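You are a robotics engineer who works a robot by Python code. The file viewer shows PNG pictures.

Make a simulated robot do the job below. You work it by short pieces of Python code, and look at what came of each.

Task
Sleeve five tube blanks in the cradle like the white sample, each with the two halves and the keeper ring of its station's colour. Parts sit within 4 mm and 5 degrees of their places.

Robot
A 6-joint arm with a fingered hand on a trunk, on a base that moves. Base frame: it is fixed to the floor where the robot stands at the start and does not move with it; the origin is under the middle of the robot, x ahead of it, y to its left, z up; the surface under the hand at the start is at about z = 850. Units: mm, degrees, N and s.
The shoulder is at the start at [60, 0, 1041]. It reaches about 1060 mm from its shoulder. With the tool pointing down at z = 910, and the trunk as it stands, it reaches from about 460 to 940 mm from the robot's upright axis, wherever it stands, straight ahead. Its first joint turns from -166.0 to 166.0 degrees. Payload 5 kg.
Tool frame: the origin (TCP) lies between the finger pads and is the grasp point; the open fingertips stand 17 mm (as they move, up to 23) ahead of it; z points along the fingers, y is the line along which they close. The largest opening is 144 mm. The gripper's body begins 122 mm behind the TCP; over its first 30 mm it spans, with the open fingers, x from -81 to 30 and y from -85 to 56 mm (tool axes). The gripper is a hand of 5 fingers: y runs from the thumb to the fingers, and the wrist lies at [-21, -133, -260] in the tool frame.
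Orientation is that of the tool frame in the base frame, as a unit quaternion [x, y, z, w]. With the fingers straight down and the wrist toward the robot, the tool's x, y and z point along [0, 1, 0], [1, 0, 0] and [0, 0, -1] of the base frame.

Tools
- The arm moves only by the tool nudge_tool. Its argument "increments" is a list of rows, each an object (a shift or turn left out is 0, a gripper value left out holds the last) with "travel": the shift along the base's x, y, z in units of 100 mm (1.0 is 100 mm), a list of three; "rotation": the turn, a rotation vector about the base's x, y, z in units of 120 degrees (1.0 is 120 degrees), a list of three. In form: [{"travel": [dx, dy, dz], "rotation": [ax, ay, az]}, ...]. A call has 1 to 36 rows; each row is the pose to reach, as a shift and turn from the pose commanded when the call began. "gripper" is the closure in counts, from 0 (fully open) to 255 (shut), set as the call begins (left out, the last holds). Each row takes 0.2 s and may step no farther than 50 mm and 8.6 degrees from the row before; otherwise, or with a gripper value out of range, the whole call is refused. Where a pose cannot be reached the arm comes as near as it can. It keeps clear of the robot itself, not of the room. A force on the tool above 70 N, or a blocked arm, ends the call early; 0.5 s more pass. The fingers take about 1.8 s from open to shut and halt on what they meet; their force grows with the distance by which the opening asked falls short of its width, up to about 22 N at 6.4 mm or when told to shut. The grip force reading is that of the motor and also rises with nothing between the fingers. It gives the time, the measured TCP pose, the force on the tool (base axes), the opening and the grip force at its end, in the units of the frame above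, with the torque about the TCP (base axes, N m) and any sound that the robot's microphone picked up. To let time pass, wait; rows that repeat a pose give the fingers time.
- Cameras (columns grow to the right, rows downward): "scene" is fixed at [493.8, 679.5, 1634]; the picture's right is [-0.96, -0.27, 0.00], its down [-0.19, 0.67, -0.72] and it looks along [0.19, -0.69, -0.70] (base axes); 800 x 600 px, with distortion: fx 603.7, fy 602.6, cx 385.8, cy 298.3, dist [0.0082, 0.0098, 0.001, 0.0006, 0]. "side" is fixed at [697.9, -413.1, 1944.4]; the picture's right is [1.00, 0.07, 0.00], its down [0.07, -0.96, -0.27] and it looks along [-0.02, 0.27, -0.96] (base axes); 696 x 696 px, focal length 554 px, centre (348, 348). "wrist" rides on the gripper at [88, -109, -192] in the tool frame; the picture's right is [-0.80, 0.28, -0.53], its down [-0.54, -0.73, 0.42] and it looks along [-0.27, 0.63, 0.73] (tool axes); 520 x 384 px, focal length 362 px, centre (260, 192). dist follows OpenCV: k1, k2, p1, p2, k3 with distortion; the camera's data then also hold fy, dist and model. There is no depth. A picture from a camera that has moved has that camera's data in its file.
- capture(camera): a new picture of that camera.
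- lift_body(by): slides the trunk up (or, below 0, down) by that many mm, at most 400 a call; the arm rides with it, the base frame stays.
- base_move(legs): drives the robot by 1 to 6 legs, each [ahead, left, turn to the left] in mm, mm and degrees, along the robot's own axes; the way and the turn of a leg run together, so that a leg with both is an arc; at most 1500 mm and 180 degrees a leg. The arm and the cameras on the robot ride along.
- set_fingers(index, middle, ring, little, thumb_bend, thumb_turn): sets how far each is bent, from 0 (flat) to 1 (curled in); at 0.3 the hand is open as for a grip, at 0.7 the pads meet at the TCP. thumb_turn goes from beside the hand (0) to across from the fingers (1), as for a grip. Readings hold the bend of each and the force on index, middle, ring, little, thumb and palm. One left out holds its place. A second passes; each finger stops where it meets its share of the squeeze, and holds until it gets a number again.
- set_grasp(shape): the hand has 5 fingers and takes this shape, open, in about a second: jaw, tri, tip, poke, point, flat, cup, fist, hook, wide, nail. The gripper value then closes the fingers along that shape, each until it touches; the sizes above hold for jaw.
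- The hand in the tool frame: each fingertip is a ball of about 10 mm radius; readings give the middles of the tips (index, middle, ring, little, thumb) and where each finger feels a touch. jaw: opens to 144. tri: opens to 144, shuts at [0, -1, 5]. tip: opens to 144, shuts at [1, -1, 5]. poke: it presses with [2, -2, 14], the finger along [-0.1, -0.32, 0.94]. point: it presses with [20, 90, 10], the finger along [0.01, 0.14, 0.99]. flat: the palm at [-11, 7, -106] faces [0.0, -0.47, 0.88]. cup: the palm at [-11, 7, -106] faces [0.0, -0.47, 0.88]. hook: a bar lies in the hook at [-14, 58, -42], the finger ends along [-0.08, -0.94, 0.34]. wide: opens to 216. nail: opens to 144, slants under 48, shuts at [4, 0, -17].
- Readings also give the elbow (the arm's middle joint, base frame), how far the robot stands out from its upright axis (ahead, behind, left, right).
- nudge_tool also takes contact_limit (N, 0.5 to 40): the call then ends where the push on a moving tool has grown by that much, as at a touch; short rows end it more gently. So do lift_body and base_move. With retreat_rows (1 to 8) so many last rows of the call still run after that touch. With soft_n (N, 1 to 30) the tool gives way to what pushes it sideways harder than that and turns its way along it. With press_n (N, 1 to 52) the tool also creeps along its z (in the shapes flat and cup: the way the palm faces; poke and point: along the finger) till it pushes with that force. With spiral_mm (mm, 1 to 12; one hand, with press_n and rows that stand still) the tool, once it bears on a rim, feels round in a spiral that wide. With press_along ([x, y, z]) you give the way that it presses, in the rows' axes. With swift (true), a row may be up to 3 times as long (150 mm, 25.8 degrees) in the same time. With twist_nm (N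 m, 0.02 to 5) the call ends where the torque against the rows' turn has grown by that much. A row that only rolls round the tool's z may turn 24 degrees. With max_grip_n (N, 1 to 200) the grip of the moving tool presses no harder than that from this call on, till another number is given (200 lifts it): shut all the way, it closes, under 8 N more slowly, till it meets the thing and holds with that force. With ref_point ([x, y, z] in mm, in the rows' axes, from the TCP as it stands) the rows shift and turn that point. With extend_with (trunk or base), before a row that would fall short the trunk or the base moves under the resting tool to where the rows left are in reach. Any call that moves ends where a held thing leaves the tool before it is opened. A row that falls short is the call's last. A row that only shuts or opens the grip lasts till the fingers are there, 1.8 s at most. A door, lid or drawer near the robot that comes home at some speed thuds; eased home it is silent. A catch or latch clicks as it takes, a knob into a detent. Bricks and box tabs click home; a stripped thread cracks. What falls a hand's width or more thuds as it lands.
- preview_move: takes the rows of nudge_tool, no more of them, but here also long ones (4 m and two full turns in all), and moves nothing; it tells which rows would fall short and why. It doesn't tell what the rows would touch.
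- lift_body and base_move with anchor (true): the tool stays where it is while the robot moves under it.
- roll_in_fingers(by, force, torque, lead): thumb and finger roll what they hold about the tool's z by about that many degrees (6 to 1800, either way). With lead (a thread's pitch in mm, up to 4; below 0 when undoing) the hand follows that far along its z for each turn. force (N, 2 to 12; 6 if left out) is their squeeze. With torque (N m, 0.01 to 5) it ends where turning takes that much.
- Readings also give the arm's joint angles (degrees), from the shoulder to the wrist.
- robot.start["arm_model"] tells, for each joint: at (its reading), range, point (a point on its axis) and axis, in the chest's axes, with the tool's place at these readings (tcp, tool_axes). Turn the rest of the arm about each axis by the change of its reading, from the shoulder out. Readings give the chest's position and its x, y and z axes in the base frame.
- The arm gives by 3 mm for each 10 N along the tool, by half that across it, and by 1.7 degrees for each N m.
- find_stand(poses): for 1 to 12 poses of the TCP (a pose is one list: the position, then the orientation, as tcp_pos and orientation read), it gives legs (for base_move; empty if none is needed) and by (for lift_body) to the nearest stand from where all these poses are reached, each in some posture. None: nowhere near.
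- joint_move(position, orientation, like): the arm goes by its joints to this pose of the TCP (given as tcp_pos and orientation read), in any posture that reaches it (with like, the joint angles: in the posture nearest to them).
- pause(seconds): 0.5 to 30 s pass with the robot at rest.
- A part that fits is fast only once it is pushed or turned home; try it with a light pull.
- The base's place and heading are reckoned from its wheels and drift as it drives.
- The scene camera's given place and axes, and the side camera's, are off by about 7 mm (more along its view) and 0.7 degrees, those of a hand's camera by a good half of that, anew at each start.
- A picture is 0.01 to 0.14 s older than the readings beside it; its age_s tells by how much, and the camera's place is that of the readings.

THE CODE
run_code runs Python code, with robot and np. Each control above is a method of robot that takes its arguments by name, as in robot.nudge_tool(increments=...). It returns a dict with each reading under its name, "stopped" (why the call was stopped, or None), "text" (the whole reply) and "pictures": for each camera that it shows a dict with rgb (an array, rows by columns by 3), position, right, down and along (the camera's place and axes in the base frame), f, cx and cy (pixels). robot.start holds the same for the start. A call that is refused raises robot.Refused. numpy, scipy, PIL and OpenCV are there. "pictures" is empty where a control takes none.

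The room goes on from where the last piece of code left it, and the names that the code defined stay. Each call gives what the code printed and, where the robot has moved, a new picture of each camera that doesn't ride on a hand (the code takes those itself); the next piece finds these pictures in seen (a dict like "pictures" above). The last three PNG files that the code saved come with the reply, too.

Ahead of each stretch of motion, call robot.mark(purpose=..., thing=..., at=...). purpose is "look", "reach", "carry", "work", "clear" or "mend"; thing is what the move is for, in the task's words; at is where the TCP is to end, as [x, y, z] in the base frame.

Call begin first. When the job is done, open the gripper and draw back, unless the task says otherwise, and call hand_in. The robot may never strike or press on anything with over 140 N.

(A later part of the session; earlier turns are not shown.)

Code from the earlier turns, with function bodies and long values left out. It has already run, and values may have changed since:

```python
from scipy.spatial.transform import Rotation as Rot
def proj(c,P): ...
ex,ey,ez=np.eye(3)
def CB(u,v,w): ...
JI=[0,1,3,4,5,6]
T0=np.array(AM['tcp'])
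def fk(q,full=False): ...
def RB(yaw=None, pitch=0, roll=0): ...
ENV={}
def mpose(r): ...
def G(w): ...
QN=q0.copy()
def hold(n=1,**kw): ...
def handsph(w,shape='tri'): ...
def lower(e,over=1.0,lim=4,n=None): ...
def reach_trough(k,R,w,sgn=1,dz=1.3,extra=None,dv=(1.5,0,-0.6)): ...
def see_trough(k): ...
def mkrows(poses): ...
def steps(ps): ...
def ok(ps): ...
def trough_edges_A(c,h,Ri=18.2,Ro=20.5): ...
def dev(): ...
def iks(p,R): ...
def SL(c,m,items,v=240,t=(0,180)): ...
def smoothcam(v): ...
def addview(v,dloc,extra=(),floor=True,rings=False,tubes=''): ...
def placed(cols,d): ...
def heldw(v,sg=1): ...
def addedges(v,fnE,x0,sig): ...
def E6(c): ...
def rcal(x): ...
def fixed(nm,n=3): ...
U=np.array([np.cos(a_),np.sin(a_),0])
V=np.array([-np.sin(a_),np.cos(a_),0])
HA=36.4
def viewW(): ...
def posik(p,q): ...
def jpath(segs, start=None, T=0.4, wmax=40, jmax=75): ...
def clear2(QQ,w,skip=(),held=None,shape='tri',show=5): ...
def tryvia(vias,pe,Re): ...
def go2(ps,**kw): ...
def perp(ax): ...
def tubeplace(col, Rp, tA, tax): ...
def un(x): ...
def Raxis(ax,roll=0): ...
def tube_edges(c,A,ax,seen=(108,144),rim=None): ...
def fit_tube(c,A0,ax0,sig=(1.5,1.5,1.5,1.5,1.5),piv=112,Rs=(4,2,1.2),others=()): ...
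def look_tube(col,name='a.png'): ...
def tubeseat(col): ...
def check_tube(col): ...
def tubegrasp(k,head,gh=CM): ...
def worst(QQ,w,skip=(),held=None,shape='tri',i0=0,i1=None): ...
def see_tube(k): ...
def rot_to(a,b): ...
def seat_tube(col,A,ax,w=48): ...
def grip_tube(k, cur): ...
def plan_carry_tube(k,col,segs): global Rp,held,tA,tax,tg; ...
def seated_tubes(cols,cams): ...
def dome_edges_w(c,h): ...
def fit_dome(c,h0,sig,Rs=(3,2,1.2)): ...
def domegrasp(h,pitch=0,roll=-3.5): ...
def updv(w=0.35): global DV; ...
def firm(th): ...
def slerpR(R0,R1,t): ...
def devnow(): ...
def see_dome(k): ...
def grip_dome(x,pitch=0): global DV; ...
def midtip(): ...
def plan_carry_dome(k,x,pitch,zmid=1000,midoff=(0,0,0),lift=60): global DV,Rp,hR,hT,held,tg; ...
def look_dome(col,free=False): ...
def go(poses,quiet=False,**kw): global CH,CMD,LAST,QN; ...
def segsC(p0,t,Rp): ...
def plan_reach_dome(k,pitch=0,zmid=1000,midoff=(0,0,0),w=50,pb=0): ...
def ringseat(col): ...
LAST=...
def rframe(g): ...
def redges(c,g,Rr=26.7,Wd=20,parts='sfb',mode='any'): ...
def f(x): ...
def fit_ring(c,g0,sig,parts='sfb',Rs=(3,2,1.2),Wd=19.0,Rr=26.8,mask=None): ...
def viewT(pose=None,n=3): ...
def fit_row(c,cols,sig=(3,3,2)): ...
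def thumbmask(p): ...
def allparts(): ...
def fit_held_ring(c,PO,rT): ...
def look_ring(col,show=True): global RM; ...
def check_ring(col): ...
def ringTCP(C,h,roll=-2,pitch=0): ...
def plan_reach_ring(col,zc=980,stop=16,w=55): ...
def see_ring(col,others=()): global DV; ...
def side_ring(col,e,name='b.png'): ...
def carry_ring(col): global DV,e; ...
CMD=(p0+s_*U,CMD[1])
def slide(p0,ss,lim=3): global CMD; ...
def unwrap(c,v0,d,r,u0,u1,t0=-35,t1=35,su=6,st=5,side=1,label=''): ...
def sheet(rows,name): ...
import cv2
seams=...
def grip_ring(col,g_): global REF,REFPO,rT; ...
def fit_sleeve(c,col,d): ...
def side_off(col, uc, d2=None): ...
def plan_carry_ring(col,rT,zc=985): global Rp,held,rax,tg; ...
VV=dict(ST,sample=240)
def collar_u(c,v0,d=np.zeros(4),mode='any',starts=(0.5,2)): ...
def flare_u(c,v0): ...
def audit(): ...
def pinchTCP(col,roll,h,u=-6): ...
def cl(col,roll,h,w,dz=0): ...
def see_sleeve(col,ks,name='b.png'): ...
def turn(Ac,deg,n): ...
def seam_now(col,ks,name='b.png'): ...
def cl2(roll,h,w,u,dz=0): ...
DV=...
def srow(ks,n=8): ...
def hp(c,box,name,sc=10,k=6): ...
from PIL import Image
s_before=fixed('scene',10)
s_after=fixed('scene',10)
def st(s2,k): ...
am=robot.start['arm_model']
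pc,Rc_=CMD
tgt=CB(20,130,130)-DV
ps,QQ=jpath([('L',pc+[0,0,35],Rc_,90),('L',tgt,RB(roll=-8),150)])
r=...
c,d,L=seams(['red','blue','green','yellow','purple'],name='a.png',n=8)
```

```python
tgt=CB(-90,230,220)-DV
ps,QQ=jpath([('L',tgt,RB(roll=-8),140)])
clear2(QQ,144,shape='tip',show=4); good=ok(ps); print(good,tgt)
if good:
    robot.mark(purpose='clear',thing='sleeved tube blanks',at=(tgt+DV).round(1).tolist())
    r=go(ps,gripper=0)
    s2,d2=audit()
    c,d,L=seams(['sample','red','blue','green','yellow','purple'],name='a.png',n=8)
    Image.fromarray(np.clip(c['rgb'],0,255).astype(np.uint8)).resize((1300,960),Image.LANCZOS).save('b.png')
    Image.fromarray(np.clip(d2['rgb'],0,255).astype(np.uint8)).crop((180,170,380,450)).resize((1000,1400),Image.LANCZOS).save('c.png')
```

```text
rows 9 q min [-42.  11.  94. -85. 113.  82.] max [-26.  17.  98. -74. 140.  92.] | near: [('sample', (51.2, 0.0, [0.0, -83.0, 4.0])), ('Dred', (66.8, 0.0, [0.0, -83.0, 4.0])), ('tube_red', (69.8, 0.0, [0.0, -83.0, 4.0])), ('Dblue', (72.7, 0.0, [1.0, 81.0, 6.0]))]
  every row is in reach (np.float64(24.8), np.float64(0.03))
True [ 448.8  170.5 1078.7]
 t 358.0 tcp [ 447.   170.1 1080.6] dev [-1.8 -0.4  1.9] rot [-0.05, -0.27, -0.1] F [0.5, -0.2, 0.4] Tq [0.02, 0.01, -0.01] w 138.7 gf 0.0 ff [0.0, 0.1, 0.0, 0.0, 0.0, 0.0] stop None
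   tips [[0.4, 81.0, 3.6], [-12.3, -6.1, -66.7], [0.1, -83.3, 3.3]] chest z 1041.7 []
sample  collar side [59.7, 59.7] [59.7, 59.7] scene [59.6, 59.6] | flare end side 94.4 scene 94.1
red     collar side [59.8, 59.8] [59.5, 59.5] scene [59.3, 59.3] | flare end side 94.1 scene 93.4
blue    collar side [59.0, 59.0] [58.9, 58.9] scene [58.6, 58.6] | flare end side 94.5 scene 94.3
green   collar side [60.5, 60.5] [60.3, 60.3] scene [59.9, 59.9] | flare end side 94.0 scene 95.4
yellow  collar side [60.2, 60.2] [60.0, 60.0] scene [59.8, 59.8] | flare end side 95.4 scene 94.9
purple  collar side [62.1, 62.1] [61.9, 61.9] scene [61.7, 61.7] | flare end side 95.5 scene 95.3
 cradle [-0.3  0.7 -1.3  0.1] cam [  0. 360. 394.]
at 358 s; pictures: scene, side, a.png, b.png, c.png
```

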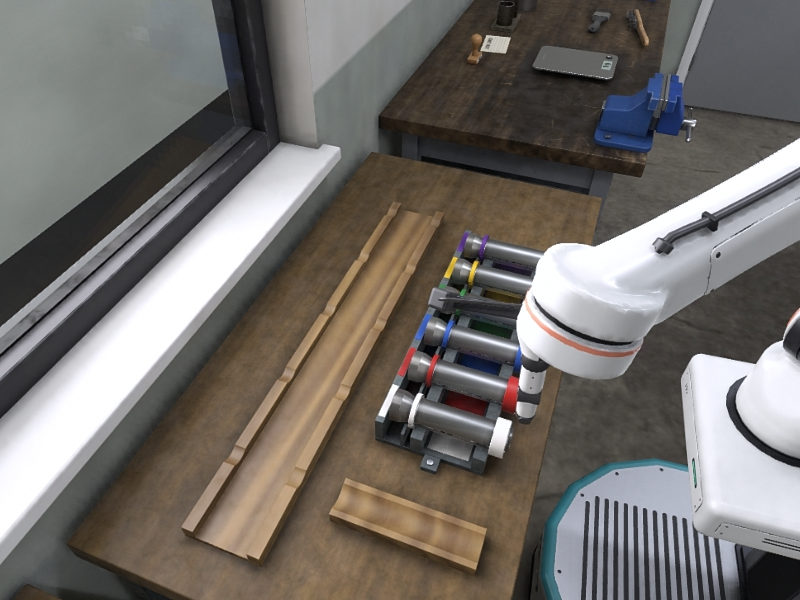

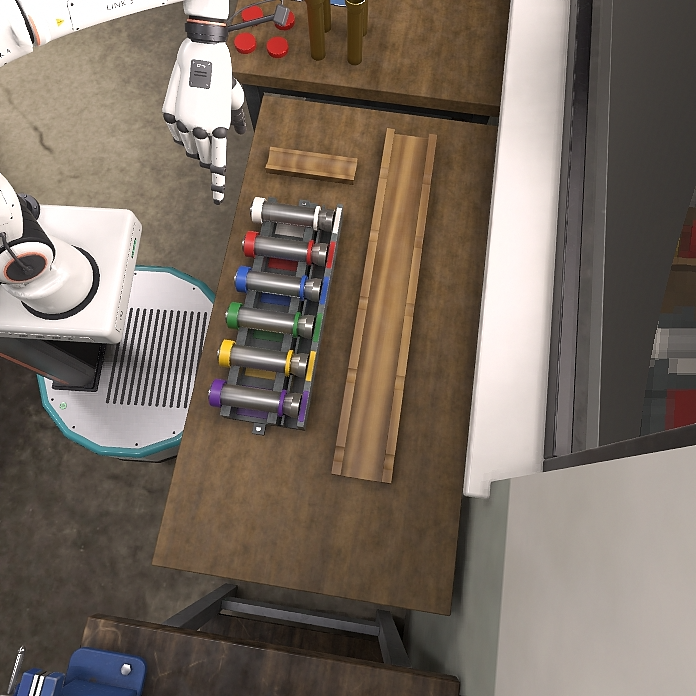

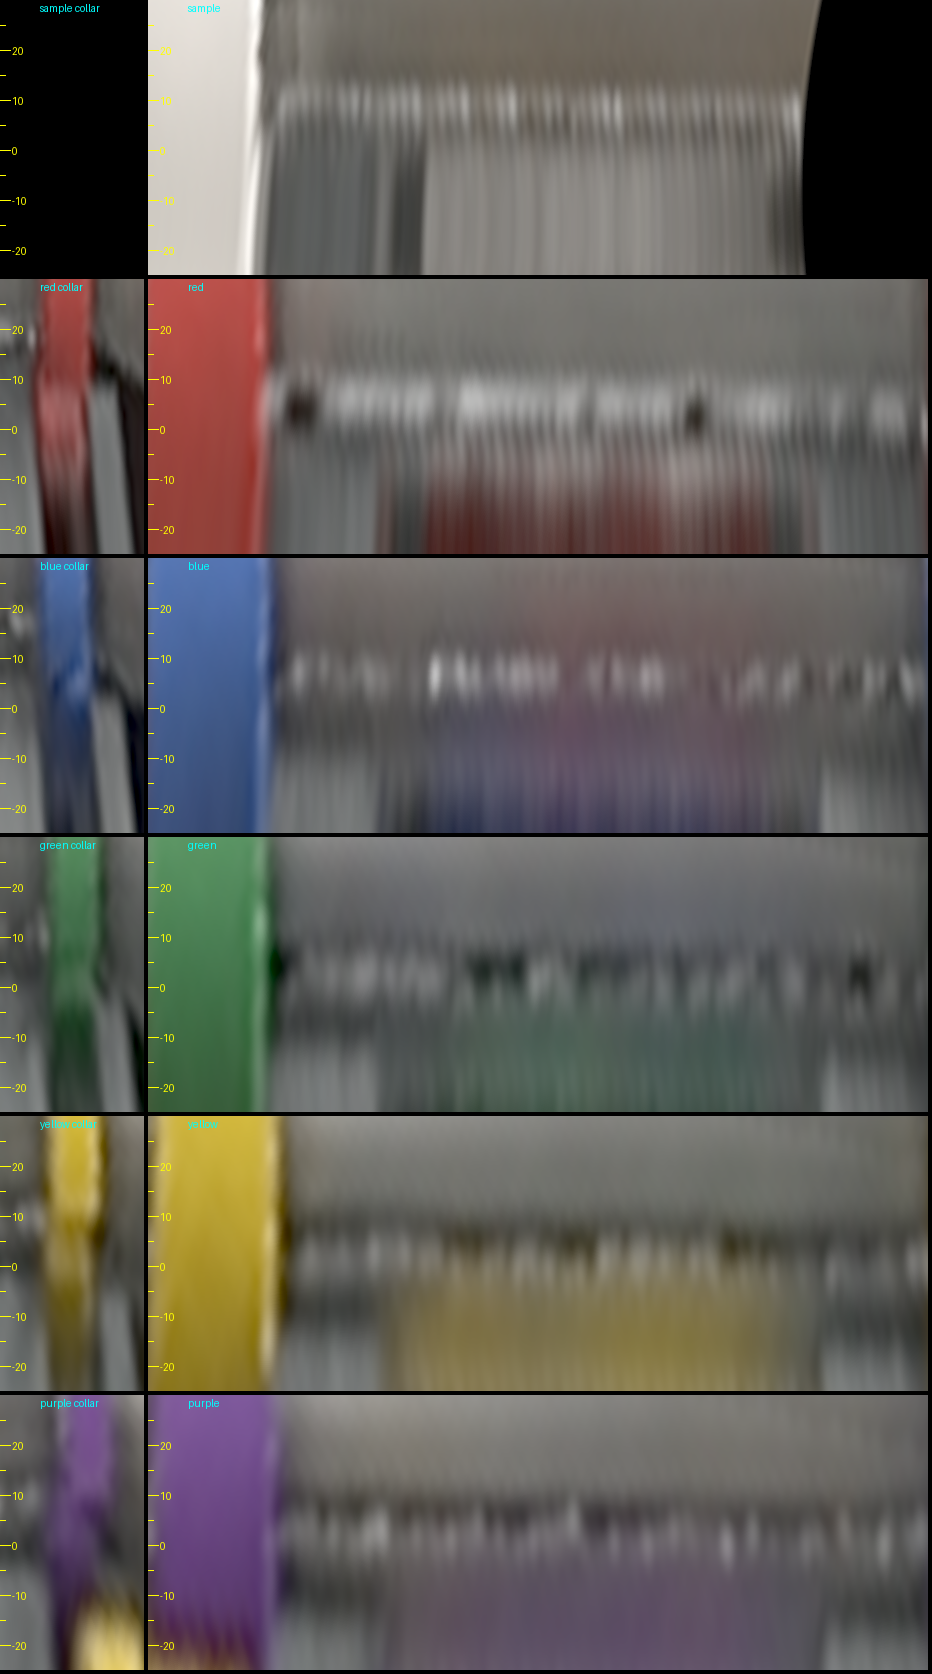

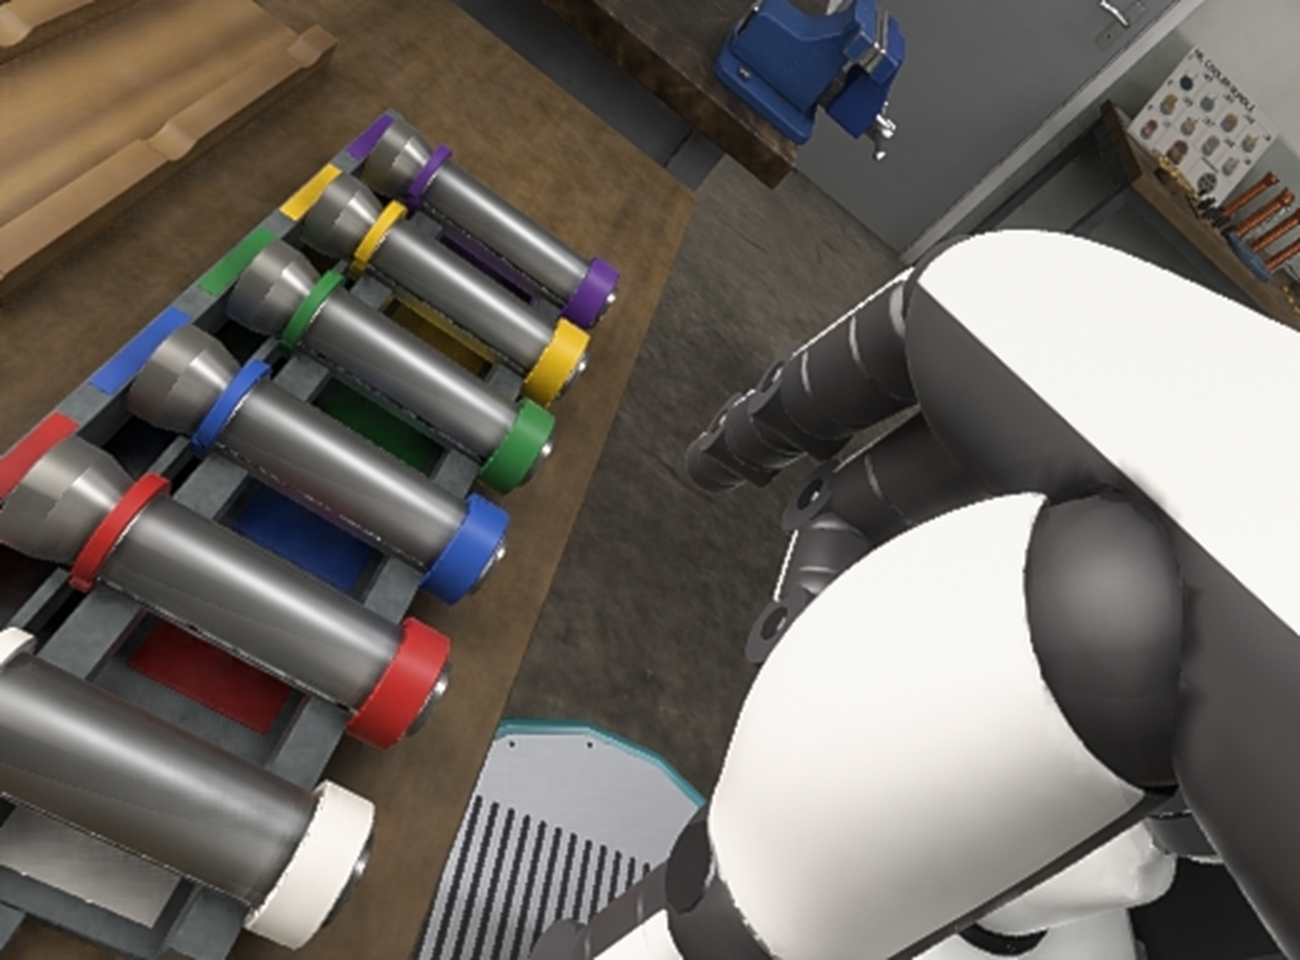

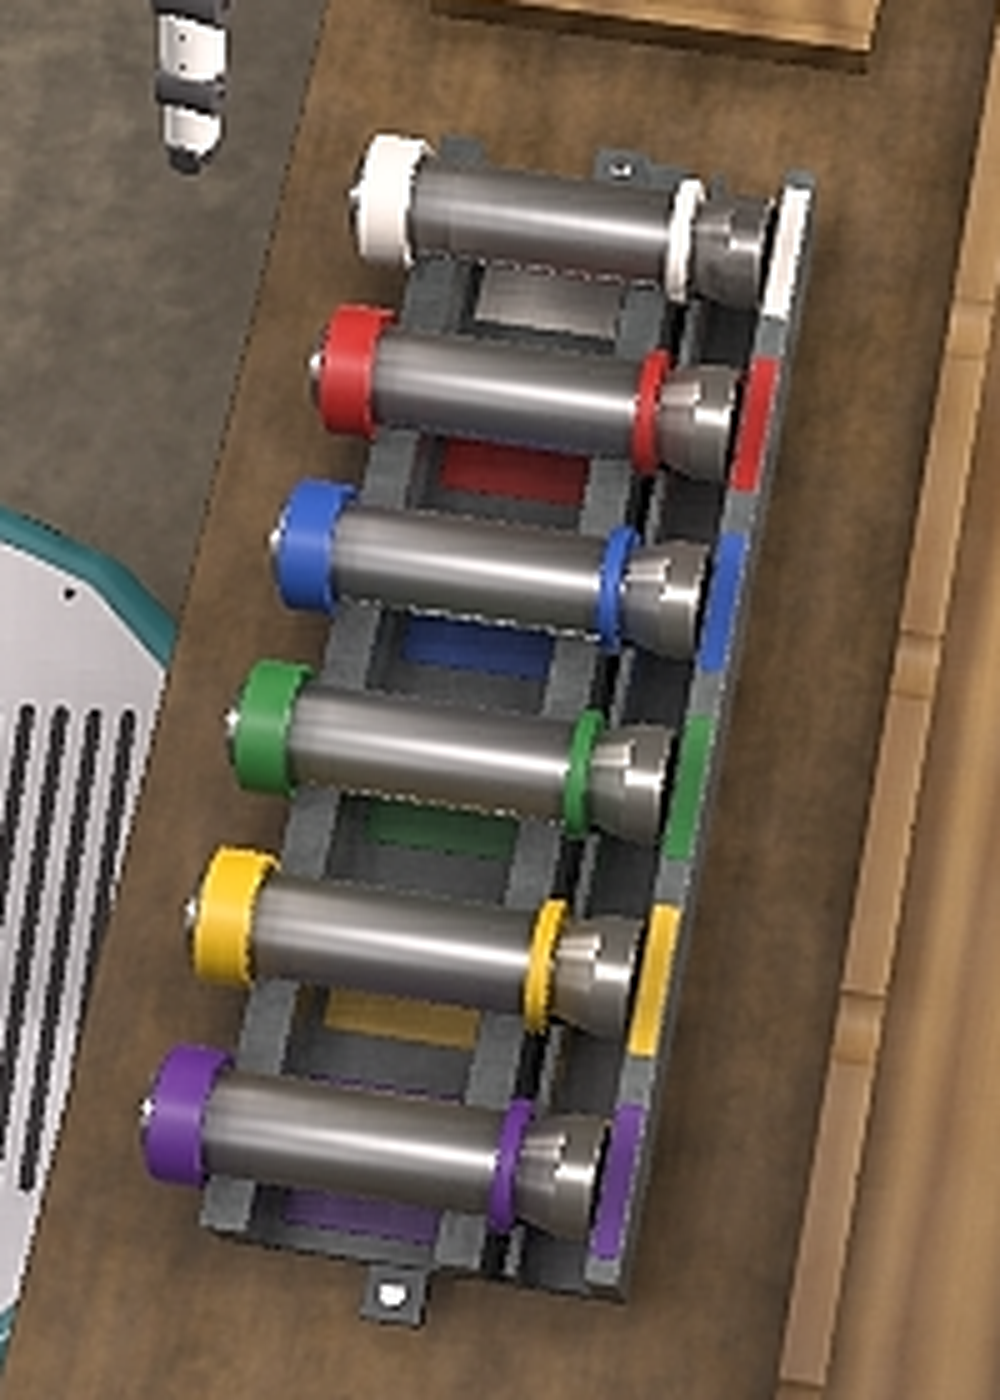

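```python
d2=fixed('side',8)
# colour profile along the top of each ring in the side camera
for k in ['sample','red','blue','green','yellow','purple']:
    us=np.arange(-100,-50,0.1);acc=[]
    for t in np.radians([75,85,95,105]):
        P=CB(0,VV[k],HA)+us[:,None]*U+26.5*(np.cos(t)*V+np.sin(t)*ez)
        q=proj(d2,P).astype(np.float32)
        acc.append(cv2.remap(np.asarray(d2['rgb'],np.float32),q[None,:,0],q[None,:,1],cv2.INTER_LINEAR)[0])
    a=np.mean(acc,0); ref=a[(us>-78)&(us<-72)].mean(0)
    dist=np.linalg.norm(a-ref,axis=1); i0=np.argmin(abs(us+75))
    lo=np.median(dist[us<-95]); hi=np.median(dist[(us>-60)&(us<-54)])
    ia=i0
    while ia>0 and dist[ia]<lo/2: ia-=1
    ib=i0
    while ib<len(us)-1 and dist[ib]<hi/2: ib+=1
    print(k.ljust(7),'ring from',us[ia].round(1),'to',us[ib].round(1))
```

```text
sample  ring from -76.1 to -74.7
red     ring from -75.0 to -75.0
blue    ring from -77.7 to -73.9
green   ring from -79.2 to -73.8
yellow  ring from -77.1 to -73.1
purple  ring from -75.7 to -75.0
at 358 s; pictures: none, as the robot has not moved
```

```python
for k in ['sample','red','blue','green','yellow','purple']:
    us=np.arange(-95,-40,0.1);acc=[]
    for t in np.radians([75,85,95,105]):
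        P=CB(0,VV[k],HA)+us[:,None]*U+26.5*(np.cos(t)*V+np.sin(t)*ez)
        q=proj(d2,P).astype(np.float32)
        acc.append(cv2.remap(np.asarray(d2['rgb'],np.float32),q[None,:,0],q[None,:,1],cv2.INTER_LINEAR)[0])
    a=np.mean(acc,0); ref=a[(us>-68)&(us<-62)].mean(0)
    dist=np.linalg.norm(a-ref,axis=1); i0=np.argmin(abs(us+65))
    lo=np.median(dist[us<-88]); hi=np.median(dist[us>-48])
    ia=i0
    while ia>0 and dist[ia]<lo/2: ia-=1
    ib=i0
    while ib<len(us)-1 and dist[ib]<hi/2: ib+=1
    print(k.ljust(7),'ring from',us[ia].round(1),'to',us[ib].round(1),'mid',((us[ia]+us[ib])/2).round(1))
```

```text
sample  ring from -75.5 to -55.0 mid -65.3
red     ring from -74.3 to -54.5 mid -64.4
blue    ring from -75.6 to -54.9 mid -65.3
green   ring from -76.8 to -55.3 mid -66.1
yellow  ring from -73.7 to -53.6 mid -63.7
purple  ring from -75.9 to -55.0 mid -65.5
at 358 s; pictures: none, as the robot has not moved
```

Request:
hand_in()

```text
Handed in.
```

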